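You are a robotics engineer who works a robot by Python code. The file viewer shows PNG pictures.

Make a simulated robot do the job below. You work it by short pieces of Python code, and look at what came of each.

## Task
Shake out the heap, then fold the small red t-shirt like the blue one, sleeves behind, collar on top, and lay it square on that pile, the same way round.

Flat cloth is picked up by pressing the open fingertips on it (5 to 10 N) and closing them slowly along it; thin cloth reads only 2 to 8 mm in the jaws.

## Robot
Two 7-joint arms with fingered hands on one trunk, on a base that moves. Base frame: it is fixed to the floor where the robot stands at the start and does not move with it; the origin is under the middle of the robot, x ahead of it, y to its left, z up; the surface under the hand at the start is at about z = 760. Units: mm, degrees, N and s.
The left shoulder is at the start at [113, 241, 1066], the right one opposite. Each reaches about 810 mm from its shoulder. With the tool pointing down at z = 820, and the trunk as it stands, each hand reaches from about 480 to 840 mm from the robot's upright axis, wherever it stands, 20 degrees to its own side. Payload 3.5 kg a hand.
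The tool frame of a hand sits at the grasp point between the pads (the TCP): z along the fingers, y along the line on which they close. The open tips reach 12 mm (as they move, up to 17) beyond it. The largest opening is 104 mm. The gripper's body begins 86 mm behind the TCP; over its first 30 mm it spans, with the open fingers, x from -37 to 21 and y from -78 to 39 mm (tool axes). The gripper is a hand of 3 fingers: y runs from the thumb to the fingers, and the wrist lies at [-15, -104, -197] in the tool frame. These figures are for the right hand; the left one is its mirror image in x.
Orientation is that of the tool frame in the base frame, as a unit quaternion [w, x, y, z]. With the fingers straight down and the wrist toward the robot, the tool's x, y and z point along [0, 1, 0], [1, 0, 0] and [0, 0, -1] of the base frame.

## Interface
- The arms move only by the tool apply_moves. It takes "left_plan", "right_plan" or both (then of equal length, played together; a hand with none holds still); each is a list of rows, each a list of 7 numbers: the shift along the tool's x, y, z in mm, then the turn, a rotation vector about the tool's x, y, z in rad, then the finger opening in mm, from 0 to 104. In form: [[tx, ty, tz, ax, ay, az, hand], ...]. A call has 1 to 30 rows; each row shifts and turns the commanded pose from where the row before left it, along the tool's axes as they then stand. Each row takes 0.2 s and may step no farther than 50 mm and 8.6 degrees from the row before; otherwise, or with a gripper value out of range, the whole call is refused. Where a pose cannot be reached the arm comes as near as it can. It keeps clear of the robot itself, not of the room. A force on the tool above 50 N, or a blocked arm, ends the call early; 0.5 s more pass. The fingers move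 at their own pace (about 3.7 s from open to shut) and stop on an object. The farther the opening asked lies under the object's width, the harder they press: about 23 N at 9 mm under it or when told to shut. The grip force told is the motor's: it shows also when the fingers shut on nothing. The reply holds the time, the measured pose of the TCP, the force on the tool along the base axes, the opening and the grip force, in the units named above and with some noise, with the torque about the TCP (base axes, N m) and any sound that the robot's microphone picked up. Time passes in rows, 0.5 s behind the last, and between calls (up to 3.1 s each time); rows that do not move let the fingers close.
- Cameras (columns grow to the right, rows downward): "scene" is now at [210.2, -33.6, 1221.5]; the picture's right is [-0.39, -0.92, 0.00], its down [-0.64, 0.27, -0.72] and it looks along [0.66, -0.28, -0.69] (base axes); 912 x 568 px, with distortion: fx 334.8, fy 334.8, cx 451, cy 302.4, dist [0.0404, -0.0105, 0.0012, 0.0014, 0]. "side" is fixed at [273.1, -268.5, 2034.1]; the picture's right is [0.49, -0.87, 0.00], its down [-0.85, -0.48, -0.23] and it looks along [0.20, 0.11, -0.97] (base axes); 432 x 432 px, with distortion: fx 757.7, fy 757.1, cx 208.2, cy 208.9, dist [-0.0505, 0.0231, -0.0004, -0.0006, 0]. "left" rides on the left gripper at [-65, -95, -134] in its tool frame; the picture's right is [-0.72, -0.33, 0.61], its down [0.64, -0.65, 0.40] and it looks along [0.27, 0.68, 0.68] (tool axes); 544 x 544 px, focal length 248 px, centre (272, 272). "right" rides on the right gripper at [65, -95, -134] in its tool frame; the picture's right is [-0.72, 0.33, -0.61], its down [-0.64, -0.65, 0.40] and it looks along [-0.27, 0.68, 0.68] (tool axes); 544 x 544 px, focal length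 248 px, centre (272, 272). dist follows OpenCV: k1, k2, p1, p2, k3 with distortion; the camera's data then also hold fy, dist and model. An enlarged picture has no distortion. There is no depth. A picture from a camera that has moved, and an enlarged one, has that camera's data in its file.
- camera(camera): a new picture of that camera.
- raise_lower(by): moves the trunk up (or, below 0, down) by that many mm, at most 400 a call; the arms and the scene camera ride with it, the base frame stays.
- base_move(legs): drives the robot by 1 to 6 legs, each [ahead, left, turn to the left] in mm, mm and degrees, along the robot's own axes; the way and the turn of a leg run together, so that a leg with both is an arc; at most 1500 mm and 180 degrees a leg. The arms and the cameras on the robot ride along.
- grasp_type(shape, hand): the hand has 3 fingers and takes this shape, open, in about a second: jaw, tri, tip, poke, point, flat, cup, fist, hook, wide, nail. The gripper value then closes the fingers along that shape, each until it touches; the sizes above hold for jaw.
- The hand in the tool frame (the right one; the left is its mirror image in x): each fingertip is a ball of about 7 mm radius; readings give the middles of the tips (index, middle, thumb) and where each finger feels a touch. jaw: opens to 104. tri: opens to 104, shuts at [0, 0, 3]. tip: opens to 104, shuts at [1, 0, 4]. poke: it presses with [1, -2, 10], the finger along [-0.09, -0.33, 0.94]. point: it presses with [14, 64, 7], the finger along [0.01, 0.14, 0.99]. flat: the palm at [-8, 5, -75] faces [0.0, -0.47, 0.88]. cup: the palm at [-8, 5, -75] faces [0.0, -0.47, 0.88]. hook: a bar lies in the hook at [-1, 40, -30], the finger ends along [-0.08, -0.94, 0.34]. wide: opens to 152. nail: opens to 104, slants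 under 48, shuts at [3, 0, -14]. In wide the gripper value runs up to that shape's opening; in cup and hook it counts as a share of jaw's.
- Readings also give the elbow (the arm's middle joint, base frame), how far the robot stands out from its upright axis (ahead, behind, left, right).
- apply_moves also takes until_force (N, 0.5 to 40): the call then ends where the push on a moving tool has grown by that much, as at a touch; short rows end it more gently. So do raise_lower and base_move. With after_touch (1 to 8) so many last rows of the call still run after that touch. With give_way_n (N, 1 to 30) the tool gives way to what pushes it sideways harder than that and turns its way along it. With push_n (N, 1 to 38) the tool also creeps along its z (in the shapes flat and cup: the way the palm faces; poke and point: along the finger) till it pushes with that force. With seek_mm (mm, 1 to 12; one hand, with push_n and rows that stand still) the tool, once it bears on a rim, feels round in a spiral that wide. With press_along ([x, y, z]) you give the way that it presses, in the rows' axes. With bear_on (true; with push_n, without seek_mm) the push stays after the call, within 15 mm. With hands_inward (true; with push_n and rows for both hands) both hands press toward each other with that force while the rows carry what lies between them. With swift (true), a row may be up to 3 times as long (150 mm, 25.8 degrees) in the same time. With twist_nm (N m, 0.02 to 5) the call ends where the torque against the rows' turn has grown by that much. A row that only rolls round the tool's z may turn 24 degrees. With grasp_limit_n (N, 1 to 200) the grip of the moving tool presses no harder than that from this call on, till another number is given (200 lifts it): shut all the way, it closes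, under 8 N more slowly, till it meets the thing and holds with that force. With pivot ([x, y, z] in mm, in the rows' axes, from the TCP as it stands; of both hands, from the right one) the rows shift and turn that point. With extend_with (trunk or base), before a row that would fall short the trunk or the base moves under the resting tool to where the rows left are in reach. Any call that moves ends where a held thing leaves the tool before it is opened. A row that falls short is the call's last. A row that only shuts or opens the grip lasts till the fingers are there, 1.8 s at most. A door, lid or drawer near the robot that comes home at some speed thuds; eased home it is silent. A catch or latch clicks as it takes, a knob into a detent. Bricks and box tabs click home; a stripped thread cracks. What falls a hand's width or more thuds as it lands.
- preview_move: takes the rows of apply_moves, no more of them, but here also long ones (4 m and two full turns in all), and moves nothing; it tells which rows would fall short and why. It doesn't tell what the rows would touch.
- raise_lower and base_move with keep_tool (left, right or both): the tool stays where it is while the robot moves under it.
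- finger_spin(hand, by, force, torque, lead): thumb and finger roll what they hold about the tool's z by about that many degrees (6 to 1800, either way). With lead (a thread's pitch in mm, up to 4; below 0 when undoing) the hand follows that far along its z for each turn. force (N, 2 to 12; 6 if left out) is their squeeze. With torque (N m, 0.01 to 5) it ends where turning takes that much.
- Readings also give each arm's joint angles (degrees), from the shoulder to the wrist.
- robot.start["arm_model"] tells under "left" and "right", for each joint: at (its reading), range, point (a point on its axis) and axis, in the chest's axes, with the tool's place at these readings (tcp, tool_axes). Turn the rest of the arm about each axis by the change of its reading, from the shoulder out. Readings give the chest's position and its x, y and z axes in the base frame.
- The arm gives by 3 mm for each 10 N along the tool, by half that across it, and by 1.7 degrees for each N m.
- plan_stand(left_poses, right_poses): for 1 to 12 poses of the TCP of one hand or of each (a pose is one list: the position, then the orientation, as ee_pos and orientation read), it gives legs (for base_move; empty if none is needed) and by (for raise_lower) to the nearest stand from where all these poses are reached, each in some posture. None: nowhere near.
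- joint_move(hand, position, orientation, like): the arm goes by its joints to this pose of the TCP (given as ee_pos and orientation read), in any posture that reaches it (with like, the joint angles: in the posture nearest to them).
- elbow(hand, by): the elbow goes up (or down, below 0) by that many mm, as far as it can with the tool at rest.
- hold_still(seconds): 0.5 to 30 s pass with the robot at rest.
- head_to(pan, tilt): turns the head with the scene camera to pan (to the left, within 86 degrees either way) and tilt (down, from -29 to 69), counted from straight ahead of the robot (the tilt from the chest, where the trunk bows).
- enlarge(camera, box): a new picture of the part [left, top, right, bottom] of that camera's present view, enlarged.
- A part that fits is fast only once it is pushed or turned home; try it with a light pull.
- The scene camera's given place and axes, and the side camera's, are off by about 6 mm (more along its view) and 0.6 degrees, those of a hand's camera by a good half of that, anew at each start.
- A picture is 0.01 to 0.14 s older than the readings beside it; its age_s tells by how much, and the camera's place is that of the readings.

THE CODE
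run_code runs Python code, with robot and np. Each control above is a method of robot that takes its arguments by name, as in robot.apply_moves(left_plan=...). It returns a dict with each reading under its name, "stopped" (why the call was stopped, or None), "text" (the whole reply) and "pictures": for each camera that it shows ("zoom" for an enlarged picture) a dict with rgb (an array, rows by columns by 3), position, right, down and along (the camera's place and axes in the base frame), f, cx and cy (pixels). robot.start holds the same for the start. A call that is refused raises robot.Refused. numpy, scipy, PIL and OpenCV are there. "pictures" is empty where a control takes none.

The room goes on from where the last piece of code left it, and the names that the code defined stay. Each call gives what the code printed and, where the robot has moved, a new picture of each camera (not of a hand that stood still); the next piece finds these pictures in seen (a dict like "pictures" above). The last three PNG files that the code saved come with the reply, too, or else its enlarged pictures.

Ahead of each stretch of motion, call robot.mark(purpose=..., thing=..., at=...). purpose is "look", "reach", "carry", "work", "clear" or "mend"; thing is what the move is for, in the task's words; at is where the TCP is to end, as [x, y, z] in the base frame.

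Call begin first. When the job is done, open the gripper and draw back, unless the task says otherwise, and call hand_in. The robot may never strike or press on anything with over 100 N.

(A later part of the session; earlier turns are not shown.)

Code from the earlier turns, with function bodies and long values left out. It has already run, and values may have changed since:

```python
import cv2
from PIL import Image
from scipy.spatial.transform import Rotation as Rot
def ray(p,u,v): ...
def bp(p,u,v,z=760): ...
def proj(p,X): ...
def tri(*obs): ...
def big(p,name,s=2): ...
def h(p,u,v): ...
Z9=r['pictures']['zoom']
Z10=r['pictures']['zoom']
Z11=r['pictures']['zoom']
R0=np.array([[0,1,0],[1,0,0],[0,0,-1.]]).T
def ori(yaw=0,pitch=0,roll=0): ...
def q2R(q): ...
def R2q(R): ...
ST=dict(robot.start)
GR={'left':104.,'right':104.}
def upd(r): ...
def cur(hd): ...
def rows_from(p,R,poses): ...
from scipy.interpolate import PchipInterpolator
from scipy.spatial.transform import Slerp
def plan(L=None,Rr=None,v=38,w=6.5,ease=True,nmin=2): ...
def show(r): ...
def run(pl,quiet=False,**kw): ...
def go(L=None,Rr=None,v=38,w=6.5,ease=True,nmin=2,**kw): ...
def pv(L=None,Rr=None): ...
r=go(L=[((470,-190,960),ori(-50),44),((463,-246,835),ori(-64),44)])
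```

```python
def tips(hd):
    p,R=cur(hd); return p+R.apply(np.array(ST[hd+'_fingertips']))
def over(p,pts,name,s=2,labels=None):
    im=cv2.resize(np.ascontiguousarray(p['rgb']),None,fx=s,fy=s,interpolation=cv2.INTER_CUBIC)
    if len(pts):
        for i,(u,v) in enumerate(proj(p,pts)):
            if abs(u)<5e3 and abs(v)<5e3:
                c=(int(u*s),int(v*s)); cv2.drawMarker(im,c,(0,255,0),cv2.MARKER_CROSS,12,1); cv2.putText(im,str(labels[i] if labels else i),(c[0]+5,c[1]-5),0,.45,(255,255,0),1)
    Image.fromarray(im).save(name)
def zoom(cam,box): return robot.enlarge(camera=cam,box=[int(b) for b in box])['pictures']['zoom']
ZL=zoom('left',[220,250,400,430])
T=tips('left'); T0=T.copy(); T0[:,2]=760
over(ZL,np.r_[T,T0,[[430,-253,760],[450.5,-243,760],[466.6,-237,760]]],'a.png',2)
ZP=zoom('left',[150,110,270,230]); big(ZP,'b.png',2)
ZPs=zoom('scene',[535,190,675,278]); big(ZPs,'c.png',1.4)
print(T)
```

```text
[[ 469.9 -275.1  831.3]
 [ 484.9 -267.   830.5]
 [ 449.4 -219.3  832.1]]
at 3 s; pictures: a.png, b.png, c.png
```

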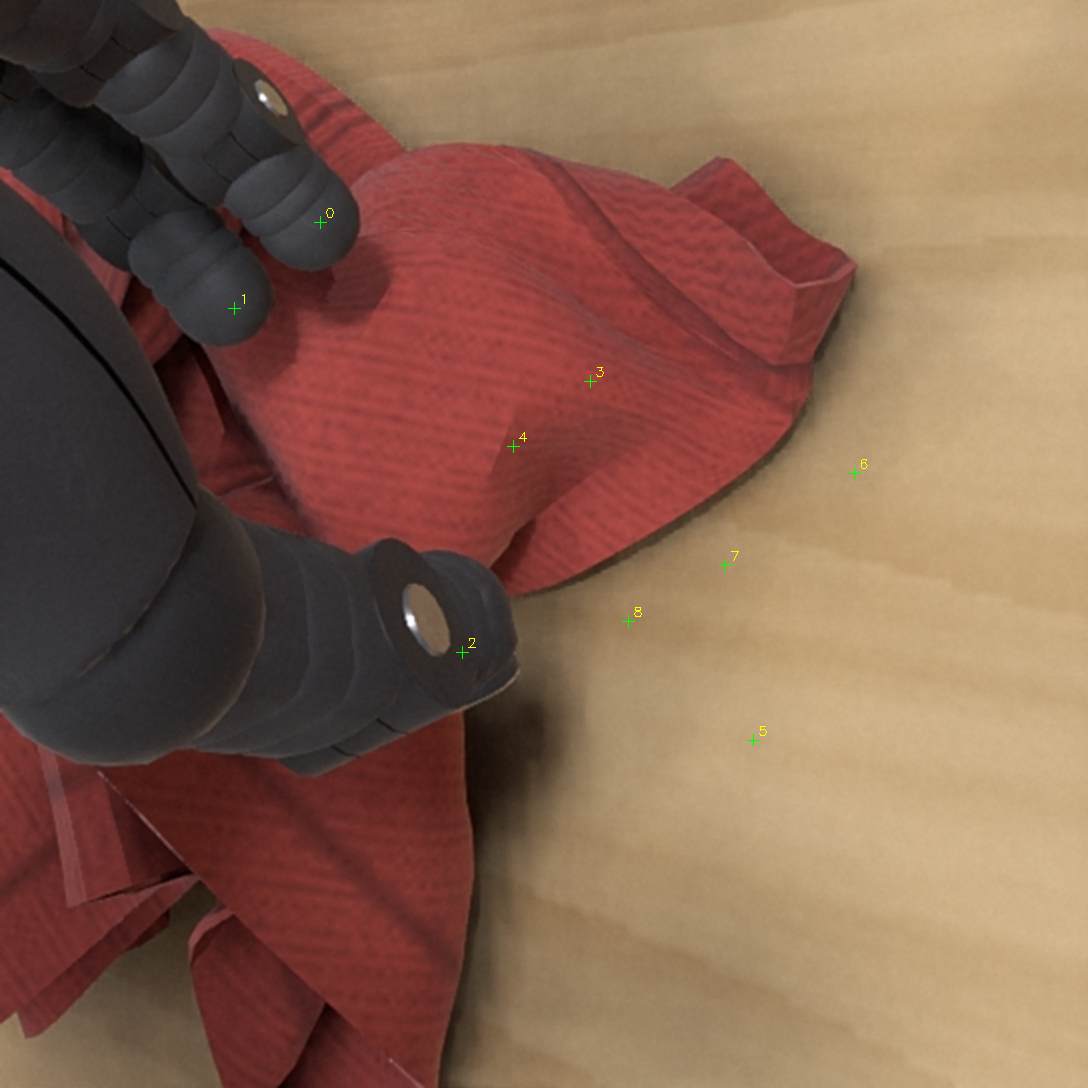

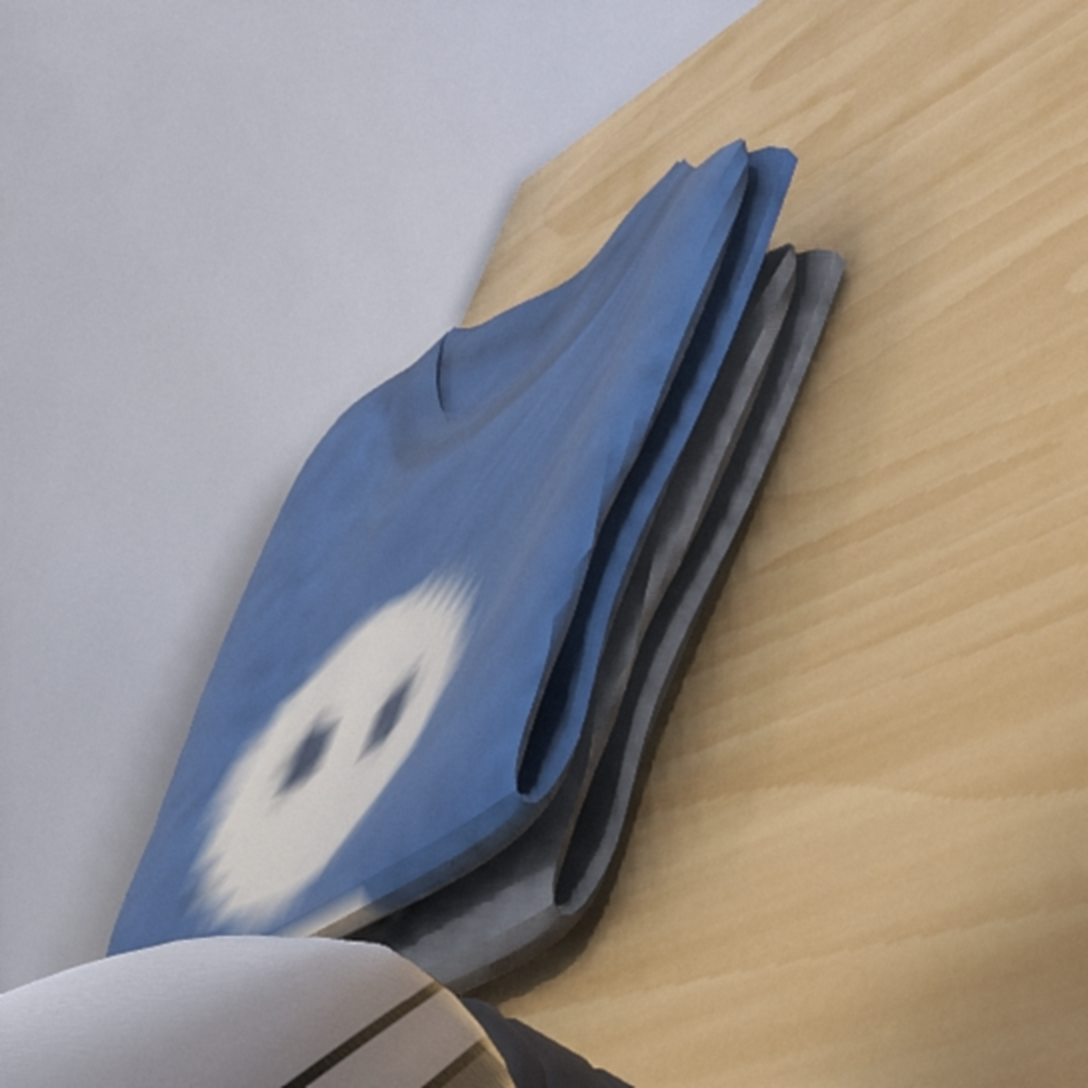

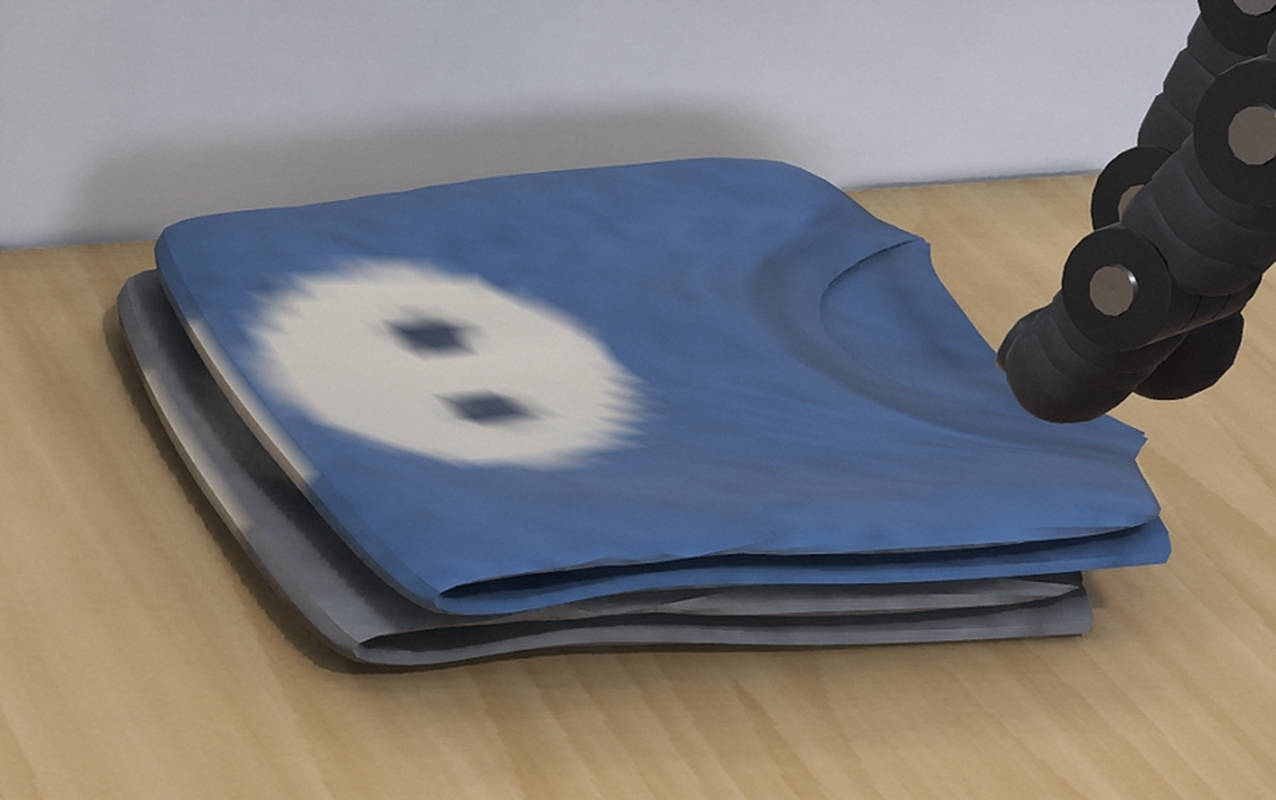

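```python
for uv in [(790,430),(680,512),(580,575),(515,595)]: print(bp(ZL,uv[0]/2,uv[1]/2,762))
robot.mark(purpose='reach',thing='red t-shirt, shoulder in the heap',at=[468,-249,770])
r=go(L=[((468,-249,790),ori(-64),44)],quiet=True)
r=go(L=[((468,-249,760),ori(-64),44)],v=5,ease=False,until_force=4)
print(tips('left'))
```

```text
[ 437.6 -260.2  762. ]
[ 455.8 -251.1  762. ]
[ 473.1 -244.2  762. ]
[ 484.6 -242.6  762. ]
t 6.1 stopped=stopped in row 5 (left hand): the force on the tool changed by as much as was asked; the commanded pose now lies on the row's line, as far along as the tool got
 left p=[468.4, -249.8, 780.8] F=[0.2, 0.5, 2.7] w=43.4 gf=0.0 J=[92, -16, -94, 68, 62, -51, 28] el=[387.0, 127.0, 1003.0]
 right p=[370.9, -369.6, 1024.3] F=[0.5, 0.1, 0.1] w=103.5 gf=0.0 J=[19, 79, 46, 138, 93, -105, 41] el=[136.0, -540.0, 1029.0]
   ["left joints allow a turn about the tool's z of: [30.0, -30.0]", "stopped in row 5 (left hand): the force on the tool changed by as much as was asked; the commanded pose now lies on the row's line, as far along as the tool got"]
[[ 475.8 -278.7  777.5]
 [ 490.  -271.3  776.7]
 [ 455.3 -223.   777.5]]
at 6 s; pictures: scene, left, side
```

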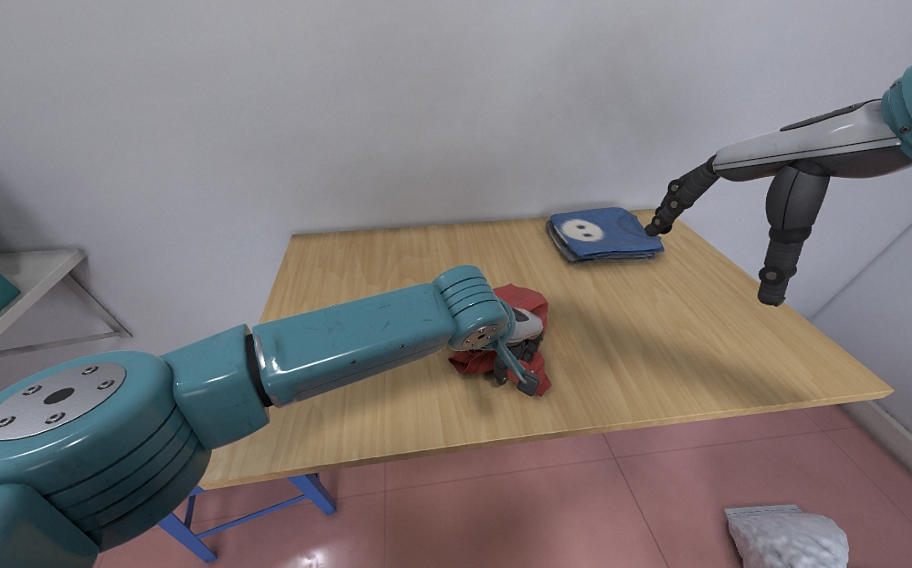

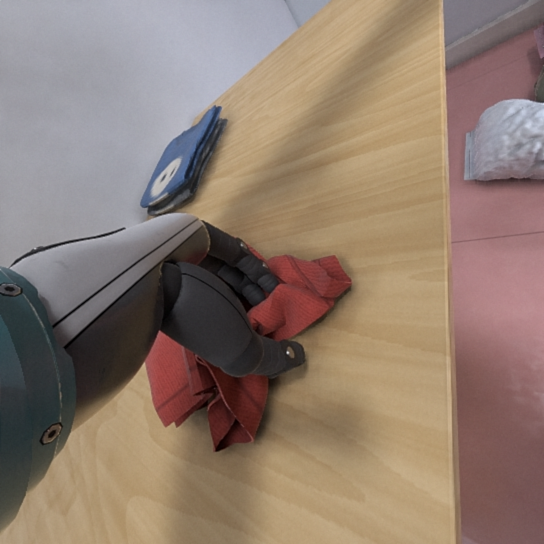

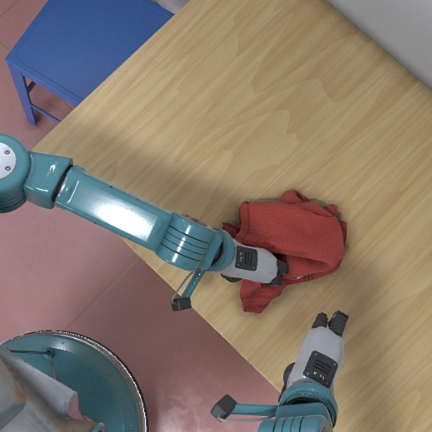

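```python
ZL=zoom('left',[220,240,370,390]); big(ZL,'a.png',1.5)
def still(g): return [0,0,0,0,0,0,float(g)]
rows=[still(44)]*3+[still(g) for g in (39,34,29,24,19,14,9,4,0,0,0)]
r=run({'left':rows},push_n=7)
print(tips('left'))
ZL=zoom('left',[220,240,370,390]); big(ZL,'b.png',1.5)
```

```text
t 11.3 stopped=None
 left p=[468.0, -250.7, 776.9] F=[-0.5, -1.6, 8.5] w=6.2 gf=23.6 J=[92, -17, -94, 67, 62, -51, 28] el=[385.0, 125.0, 1001.0]
 right p=[370.7, -369.6, 1024.5] F=[0.2, 0.0, 0.0] w=103.5 gf=0.1 J=[19, 79, 46, 138, 93, -105, 41] el=[136.0, -540.0, 1029.0]
   ["left joints allow a turn about the tool's z of: [30.0, -30.0]"]
[[ 467.2 -261.1  773.5]
 [ 481.3 -253.2  774.1]
 [ 466.5 -246.5  775.8]]
at 11 s; pictures: scene, left, side, a.png, b.png
```

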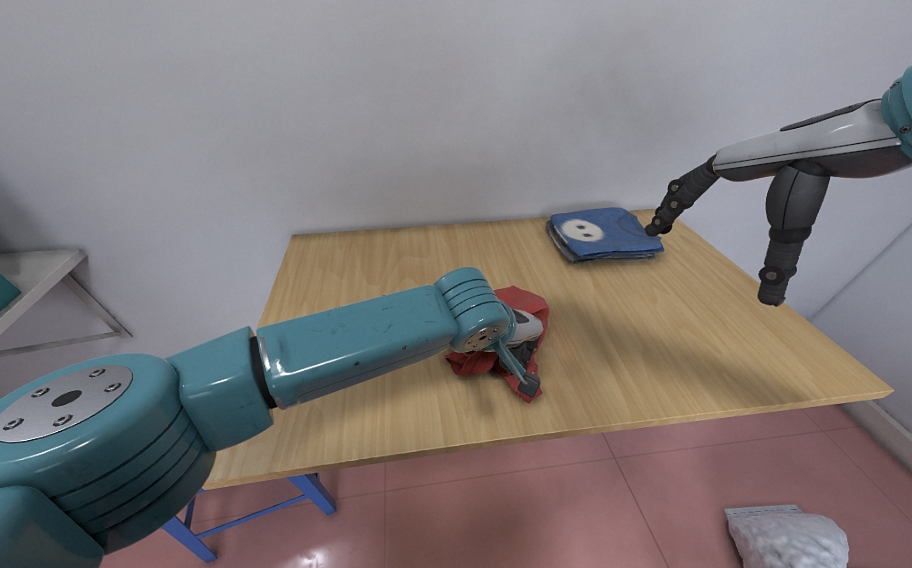

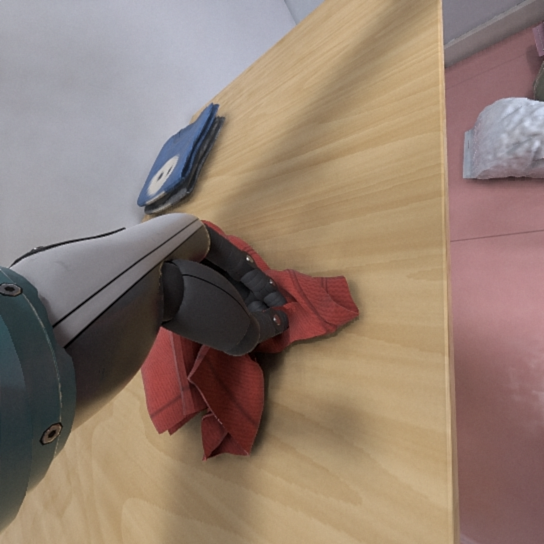

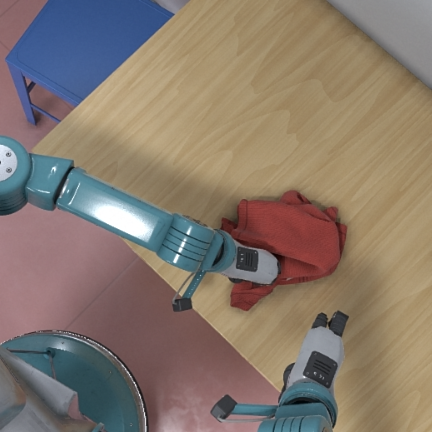

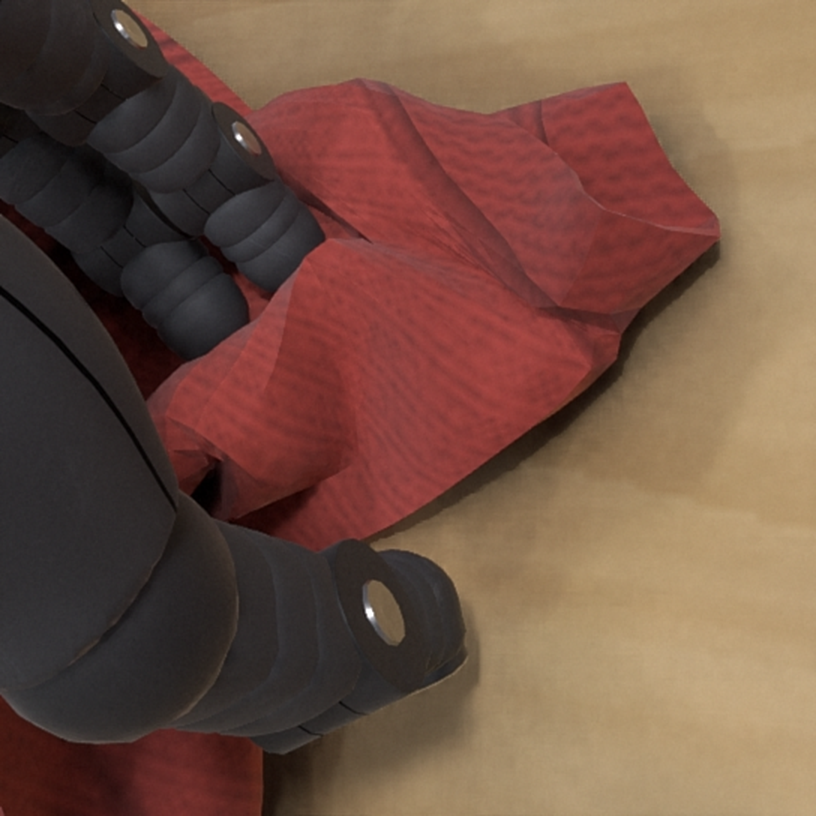

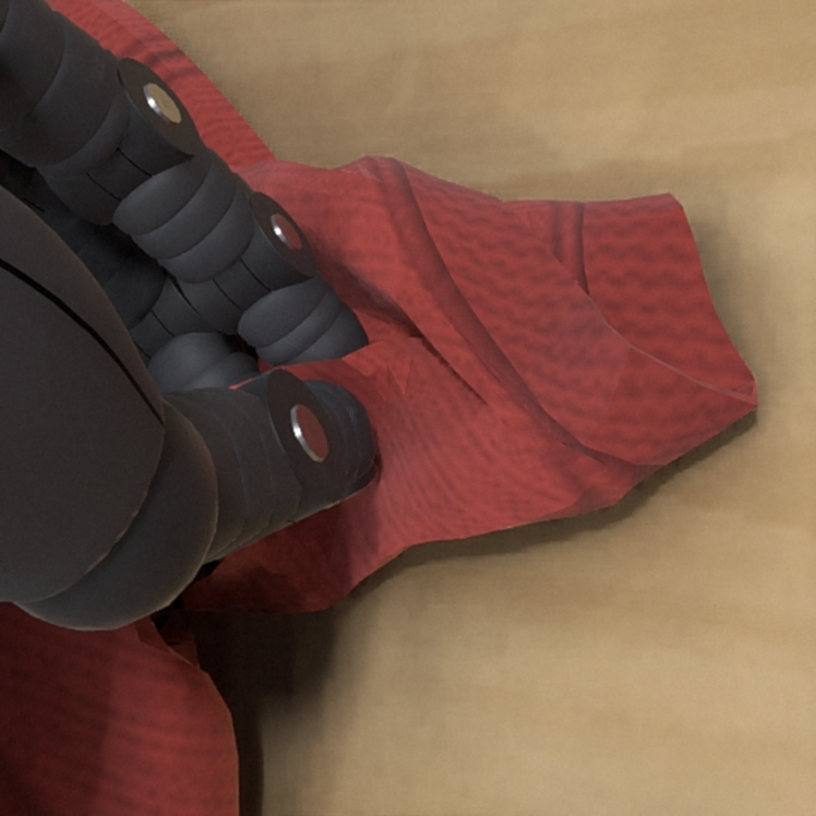

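```python
robot.mark(purpose='work',thing='red t-shirt: lift the heap to shake it out',at=[570,-110,1240])
r=go(L=[((475,-245,830),ori(-62),0),((520,-200,1000),ori(-48,18),0),((570,-110,1240),ori(-25,45),0)],v=30)
r=upd(robot.head_to(pan=-15,tilt=20))
```

```text
t 15.6 stopped=None
 left p=[571.2, -111.5, 1236.6] F=[-0.3, 0.2, -0.8] w=5.9 gf=23.1 J=[134, 8, -75, 94, 45, -72, 71] el=[375.0, 258.0, 1217.0]
 right p=[371.1, -369.8, 1024.3] F=[0.2, 0.0, -0.7] w=103.5 gf=0.1 J=[19, 79, 46, 138, 93, -105, 41] el=[136.0, -540.0, 1029.0]
   ["left joints allow a turn about the tool's z of: [110.0, -90.0]"]
at 17 s; pictures: scene, left, side
```

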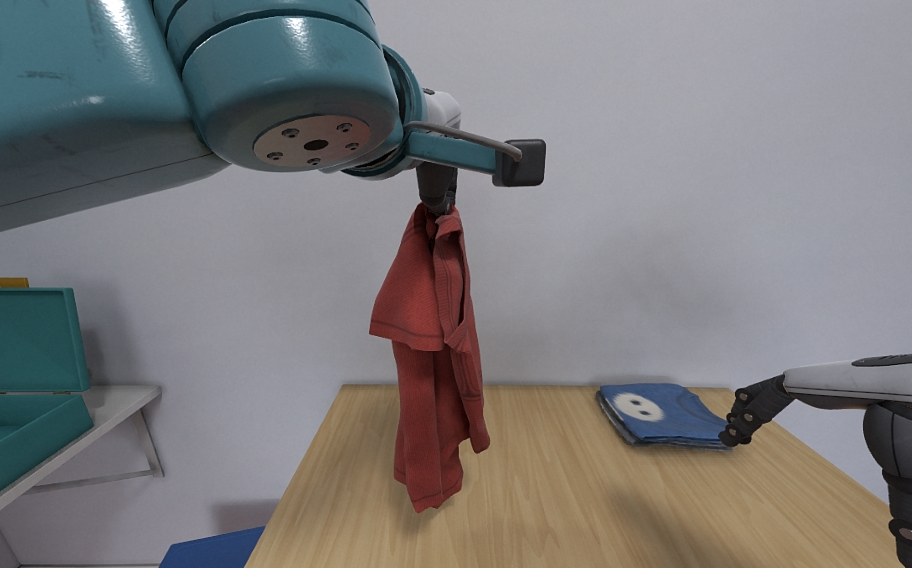

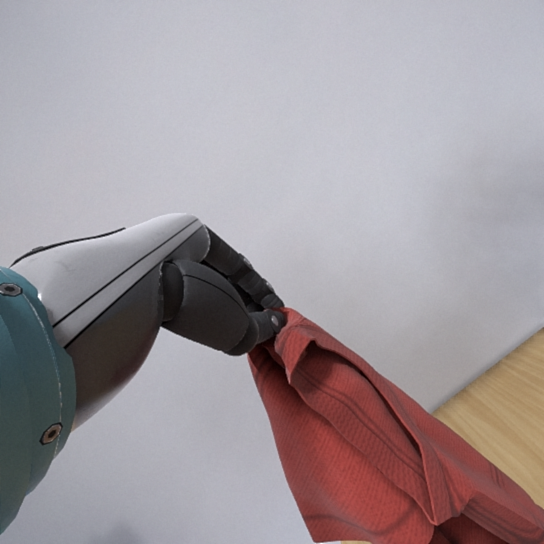

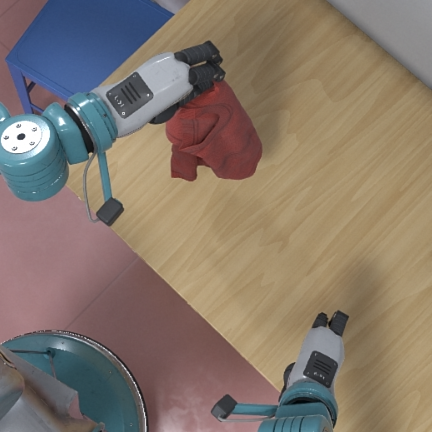

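```python
ZA=zoom('scene',[340,190,540,380]); big(ZA,'a.png',1.5)
ZB=zoom('scene',[340,330,540,520]); big(ZB,'b.png',1.5)
ZR=robot.camera(camera='right')['pictures']['right']; big(ZR,'c.png',1.6)
```

```text
at 19 s; pictures: a.png, b.png, c.png
```

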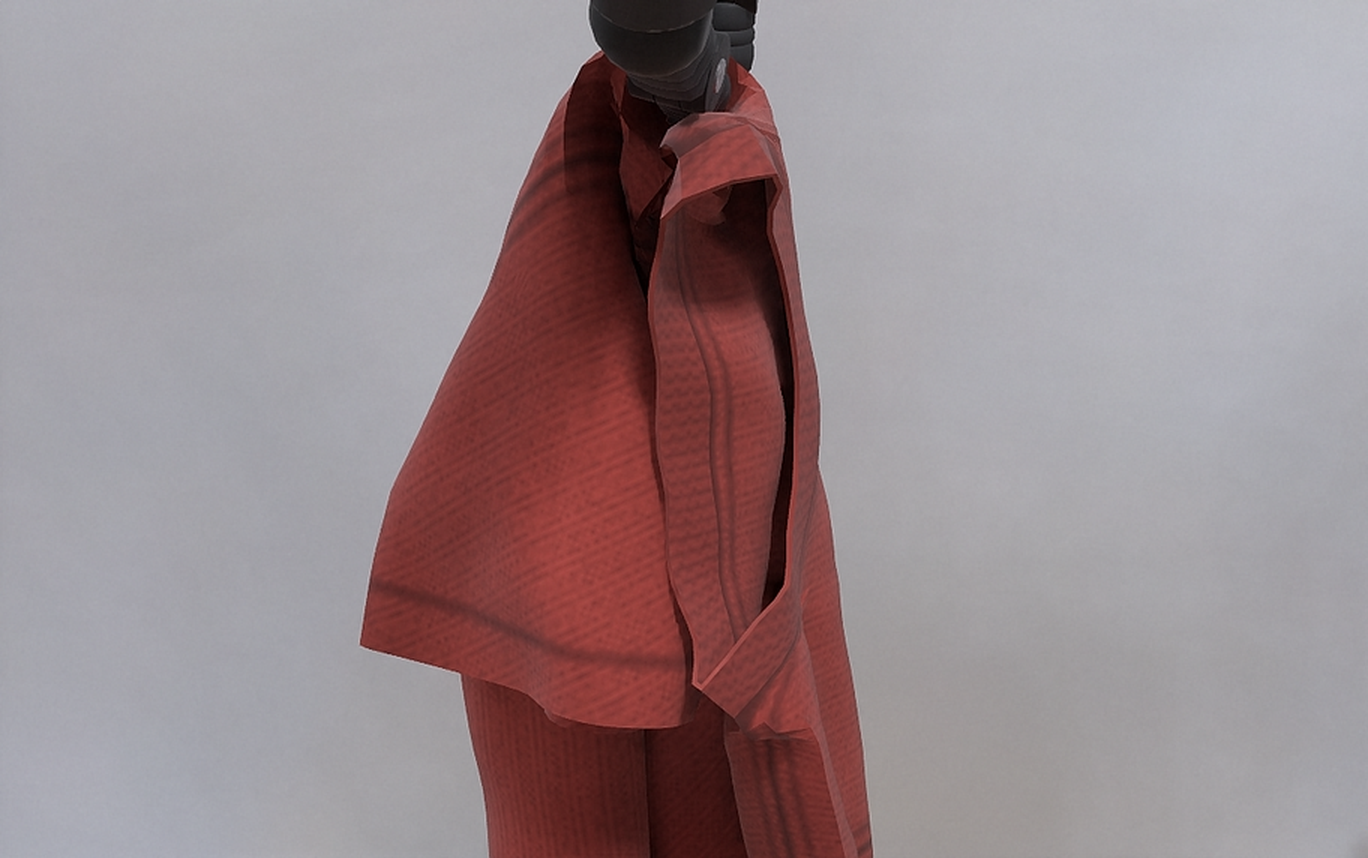

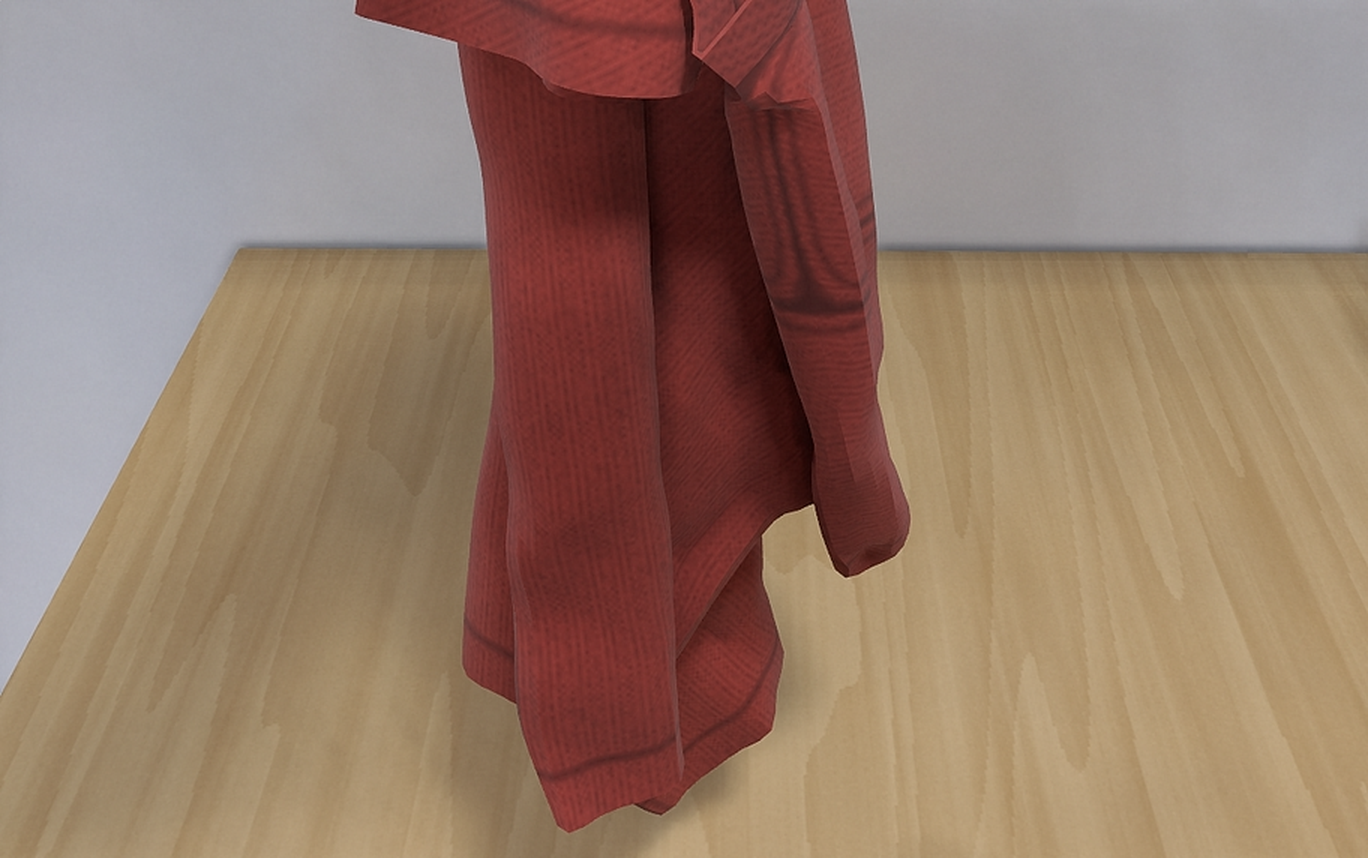

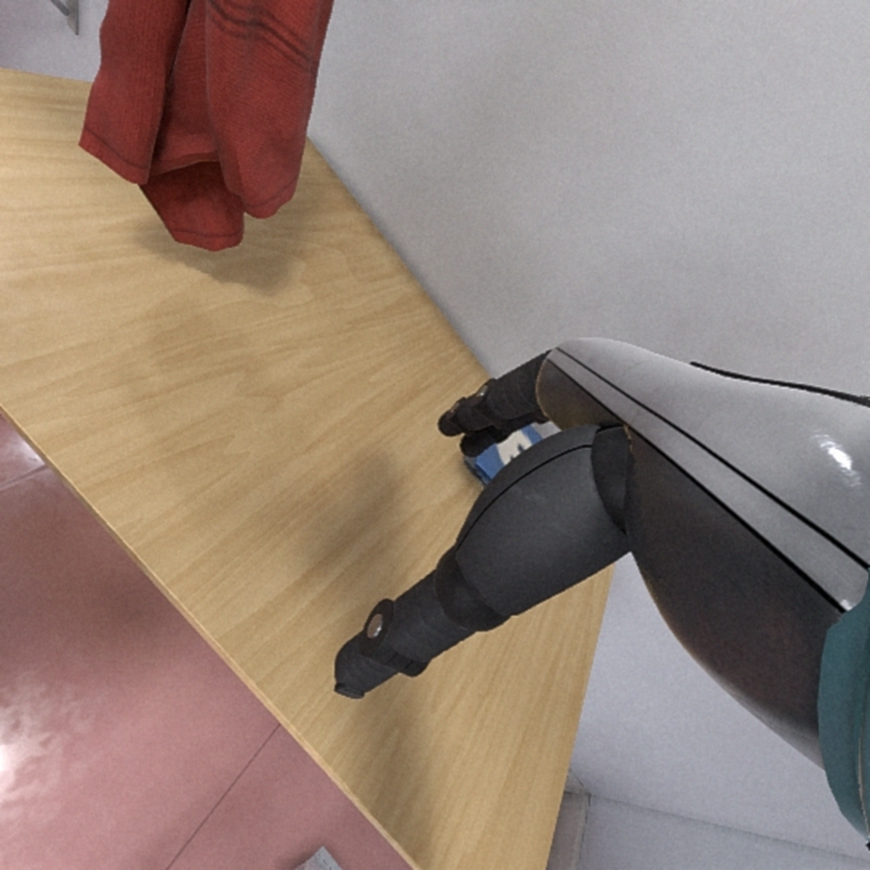

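```python
ZL=zoom('left',[394,394,544,544]); big(ZL,'a.png',1.5)
ZR2=zoom('right',[60,0,220,160]); big(ZR2,'b.png',1.5)
ZS=zoom('side',[150,70,280,200]); big(ZS,'c.png',2)
def h15(p,u,v): return (p,u/1.5,v/1.5)
print('collar low',tri(h15(ZA,697,685),(seen['left'],435,524)))
print('sleeve tip',tri(h15(ZB,848,577),(ZR,262/1.6,218/1.6)))
print('hem corner',tri(h15(ZB,567,832),(ZR,80/1.6,146/1.6)))
print('junction',tri(h15(ZB,815,308),(ZR,210/1.6,0)))
```

```text
collar low (array([ 534. ,  -98.5, 1101.6]), [0.4, 0.4])
sleeve tip (array([ 591.7, -160.5,  891.6]), [9.1, 9.1])
hem corner (array([525.7, -59.4, 884.7]), [2.6, 2.6])
junction (array([ 529.2, -127. , 1033.6]), [2.2, 2.2])
at 19 s; pictures: a.png, b.png, c.png
```

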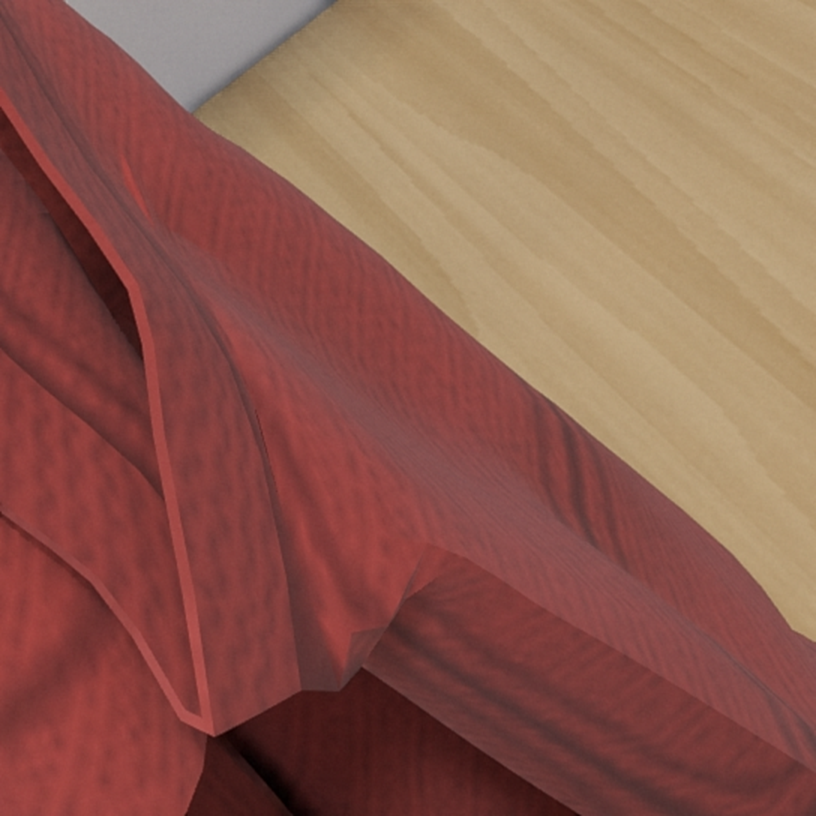

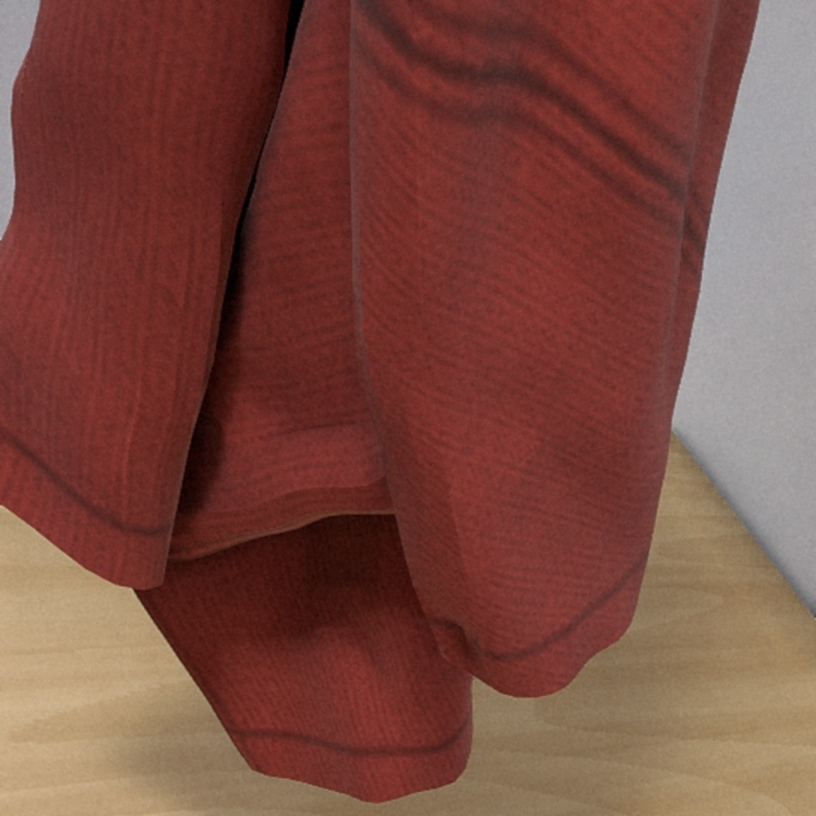

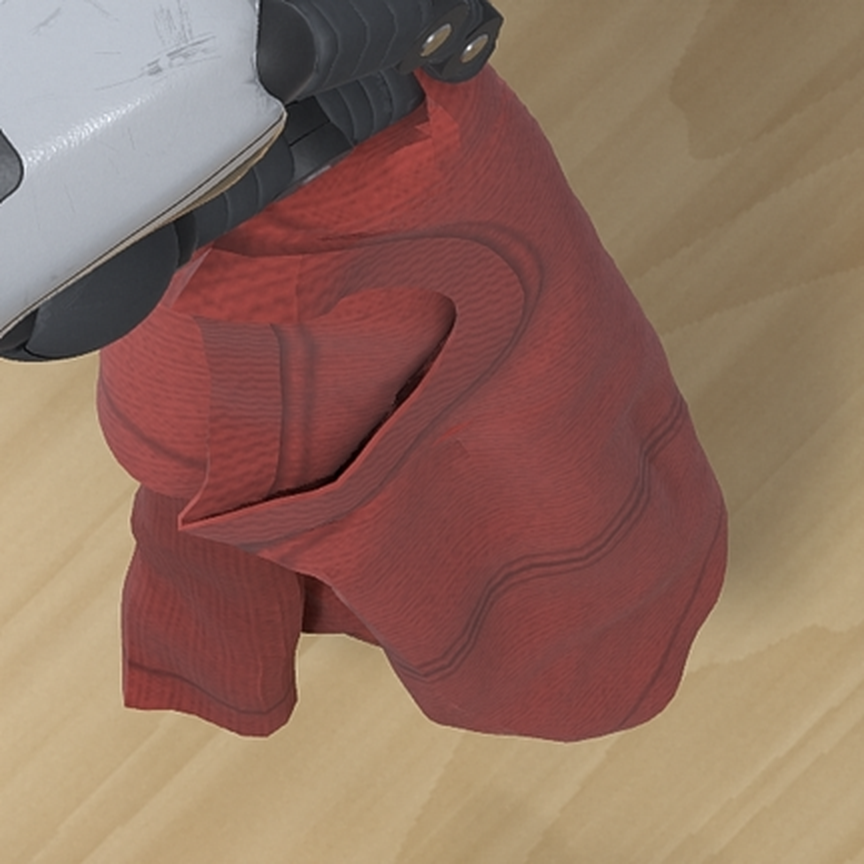

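```python
def h2(p,u,v): return (p,u/2,v/2)
print('collar low',tri(h15(ZA,697,685),h15(ZL,213,735)),tri(h15(ZA,697,685),h15(ZL,213,735),h2(ZS,182,525)))
print('ridge top',tri(h15(ZA,812,730),h15(ZL,430,542)))
print('arm',tri(h15(ZB,865,308),h15(ZR2,505,75),h2(ZS,420,672)))
def oris(yaw,pitch,spin): return ori(yaw,pitch)*Rot.from_euler('z',spin,degrees=True)
_pv=robot.preview_move
def pv(L=None,Rr=None):
    kw={k+'_plan':rows_from(*cur(k),x) for k,x in (('left',L),('right',Rr)) if x}
    r=robot.preview_move(**kw); print(r['text'].split('\nat ')[0]); return r
Lp=np.array([600,-50,1240.]); g=Lp+Rot.from_euler('z',25,degrees=True).apply(np.array([538,-126,1050])-cur('left')[0])
Rg=oris(18,80,85); pre=g-Rg.apply([0,0,70]); print(g,pre)
r=pv(L=[(Lp,ori(0,45),0)]*3+[((600,-20,1220),ori(-10,50),0)],Rr=[(pre,Rg,50),(g,Rg,50),((590,-180,1130),oris(15,65,40),0),((600,-215,1220),ori(10,50),0)])
```

```text
collar low (array([ 530.6,  -96.8, 1103.9]), [1.3, 1.3]) (array([ 512.4,  -93. , 1117.4]), [4.3, 6.8, 4.5])
ridge top (array([ 544.4, -128.6, 1080.7]), [1.9, 1.9])
arm (array([ 530.7, -139.6, 1036. ]), [6.9, 12.0, 8.1])
[ 575.9  -77.2 1053.6] [ 510.4  -98.5 1065.8]
right hand would fall short: row 1, 2, 3, 4 (row 1: joint 4 at its end (1 is at the shoulder); short by 261.0 mm and 85.0 degrees; another posture of the arm reaches the last pose; with extend_with the robot looks for a place from which the rows are in reach)
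left fingertips at the last pose, as now bent (base frame): [[608.0, -24.0, 1225.0], [610.0, -11.0, 1225.0], [598.0, -18.0, 1217.0]]
right fingertips at the last pose, as now bent (base frame): [[638.0, -202.0, 1263.0], [642.0, -219.0, 1263.0], [564.0, -221.0, 1174.0]]
at 19 s; pictures: scene, side
```

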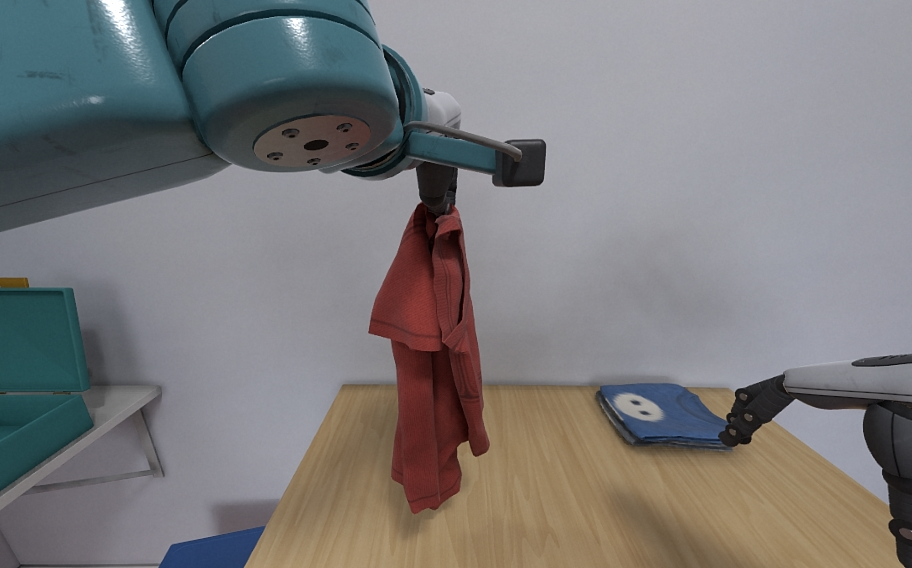

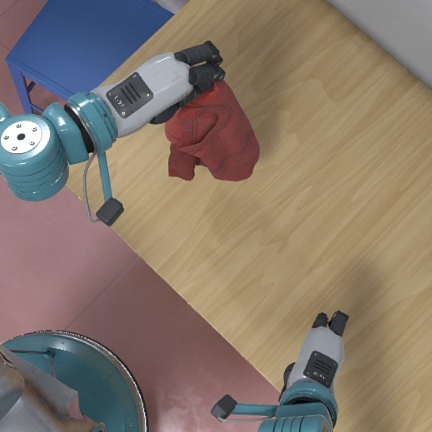

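```python
import io,contextlib
Lp=np.array([660,-60,1240.]); g=Lp+Rot.from_euler('z',25,degrees=True).apply(np.array([545,-130,1052])-cur('left')[0])
Rg=oris(18,75,85); pre=g-Rg.apply([0,0,75]); print(g,pre)
r=pv(L=[((620,-85,1240),ori(-12,45),0)]+[(Lp,ori(0,45),0)]*3+[((620,-20,1220),ori(-10,50),0)],Rr=[((520,-300,1030),oris(8,30,25),70),(pre,Rg,50),(g,Rg,50),((630,-180,1130),oris(15,65,40),0),((620,-215,1220),ori(10,50),0)])
```

```text
[ 644.   -87.9 1055.6] [ 575.1 -110.3 1075. ]
right hand would fall short: row 2, 3, 4 (row 2: joint 4 at its end (1 is at the shoulder); short by 168.0 mm and 58.0 degrees; another posture of the arm reaches the last pose; with extend_with the robot looks for a place from which the rows are in reach)
left fingertips at the last pose, as now bent (base frame): [[628.0, -24.0, 1225.0], [630.0, -11.0, 1225.0], [618.0, -18.0, 1217.0]]
right fingertips at the last pose, as now bent (base frame): [[658.0, -202.0, 1263.0], [662.0, -219.0, 1263.0], [584.0, -221.0, 1174.0]]
at 19 s; pictures: scene, side
```

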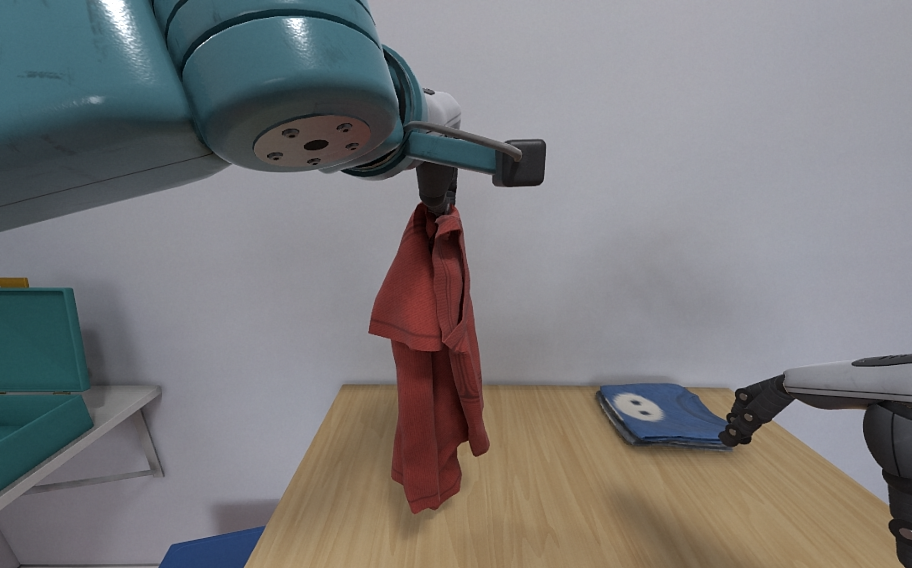

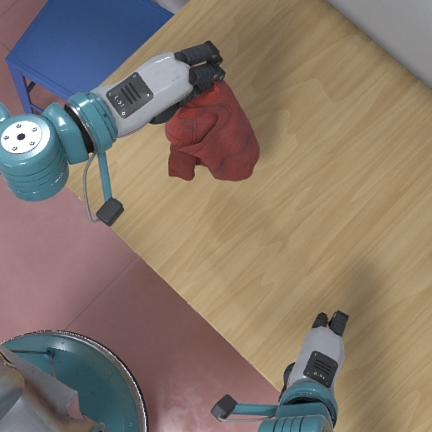

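```python
WR={'right':np.array([-15,-104,-197.]),'left':np.array([15,-104,-197.])}
def shoulder(hd):
    A=np.array(ST['chest axes']); return np.array(ST['chest position'])+A.T@np.array([20,240.5 if hd=='left' else -240.5,0])
def poses_of(hd,rows):
    p,R=cur(hd);o=[]
    for r_ in rows:
        p=p+R.apply(r_[:3]); R=R*Rot.from_rotvec(r_[3:6]); o.append((p,R))
    return o
def chk(pl,verbose=True):
    for hd,rows in pl.items():
        d=[np.linalg.norm(p+R.apply(WR[hd])-shoulder(hd)) for p,R in poses_of(hd,rows)]
        print(hd,len(rows),'rows; wrist dist',int(min(d)),int(max(d)))
    n=len(next(iter(pl.values())))
    if n>30:
        k=int(np.ceil(n/30)); idx=list(range(k-1,n,k)); 
        if idx[-1]!=n-1: idx=idx[:-1]+[n-1] if len(idx)==30 else idx+[n-1]
        pl={hd:rows_from(*cur(hd),[(*poses_of(hd,rows)[i],rows[i][6]) for i in idx]) for hd,rows in pl.items()}
    r=robot.preview_move(**{k+'_plan':x for k,x in pl.items()}); print([l for l in r['text'].split('\n') if 'fingertips' not in l and not l.startswith('at ')])
Lw=[((600,-95,1240),ori(-17,45),0),((635,-75,1240),ori(-8,45),0),(Lp,ori(0,45),0)]
Rw=[((510,-320,1010),oris(5,15,15),85),((585,-220,1035),oris(12,45,50),65),(pre,Rg,50)]
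pl=plan(Lw,Rw); chk(pl)
pl2=plan(Lw+[Lw[-1]]*2+[((620,-20,1220),ori(-10,50),0)],Rw+[(g,Rg,50),((650,-180,1130),oris(15,62,40),0),((620,-215,1220),ori(10,50),0)]); chk(pl2)
```

```text
left 20 rows; wrist dist 440 500
right 20 rows; wrist dist 262 297
['right hand would fall short: row 18, 19, 20 (row 18: joint 2, 6 at its end (1 is at the shoulder); short by 6.0 mm and 2.0 degrees; another posture of the arm reaches the last pose; with extend_with the robot looks for a place from which the rows are in reach)']
left 36 rows; wrist dist 413 500
right 36 rows; wrist dist 262 364
['right hand would fall short: row 9, 10, 11, 12 (row 9: joint 2, 7 at its end (1 is at the shoulder); short by 13.0 mm and 5.0 degrees; another posture of the arm reaches the last pose; with extend_with the robot looks for a place from which the rows are in reach)']
at 19 s; pictures: scene, side
```

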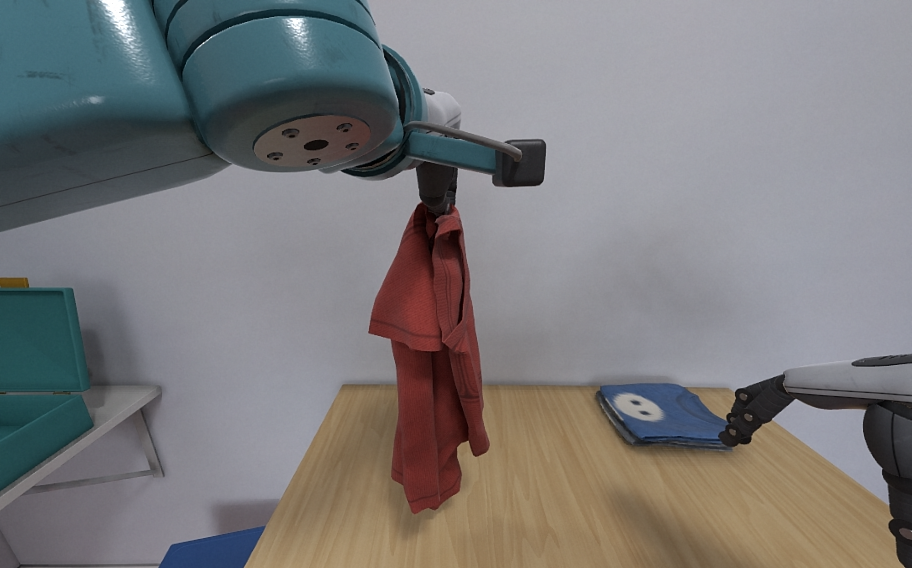

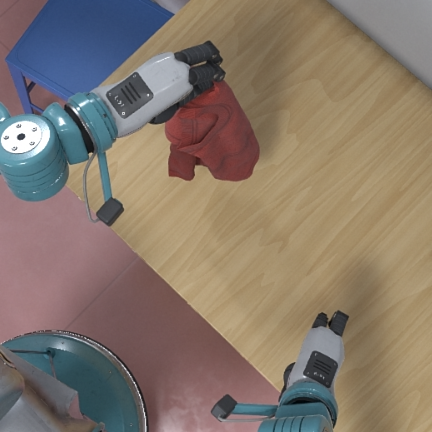

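```python
Lp=np.array([690,-60,1235.]); g=Lp+Rot.from_euler('z',35,degrees=True).apply(np.array([545,-130,1052])-cur('left')[0])
Rg=oris(20,66,70); pre=g-Rg.apply([0,0,70]); print(g,pre)
Lw=[((610,-95,1238),ori(-14,45),0),((655,-75,1236),ori(-2,45),0),(Lp,ori(10,45),0)]
Rw=[((510,-320,1010),oris(5,13,13),85),((595,-225,1040),oris(13,42,43),65),(pre,Rg,50)]
pl=plan(Lw,Rw); chk(pl)
pl2=plan(Lw+[Lw[-1]]*2+[((620,-20,1220),ori(-10,50),0)],Rw+[(g,Rg,50),((670,-180,1130),oris(15,58,35),0),((620,-215,1220),ori(10,50),0)]); chk(pl2)
```

```text
[ 679.1  -90.2 1050.6] [ 619.  -112.1 1079.1]
left 17 rows; wrist dist 441 540
right 17 rows; wrist dist 263 325
['right hand would fall short: row 17 (row 17: joint 1, 2 at its end (1 is at the shoulder); short by 9.0 mm and 2.0 degrees; another posture of the arm reaches the last pose; with extend_with the robot looks for a place from which the rows are in reach)']
left 29 rows; wrist dist 413 540
right 29 rows; wrist dist 263 384
['right hand would fall short: row 16, 17 (row 16: joint 1, 2 at its end (1 is at the shoulder); short by 13.0 mm and 3.0 degrees; another posture of the arm reaches the last pose; with extend_with the robot looks for a place from which the rows are in reach)']
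at 19 s; pictures: scene, side
```

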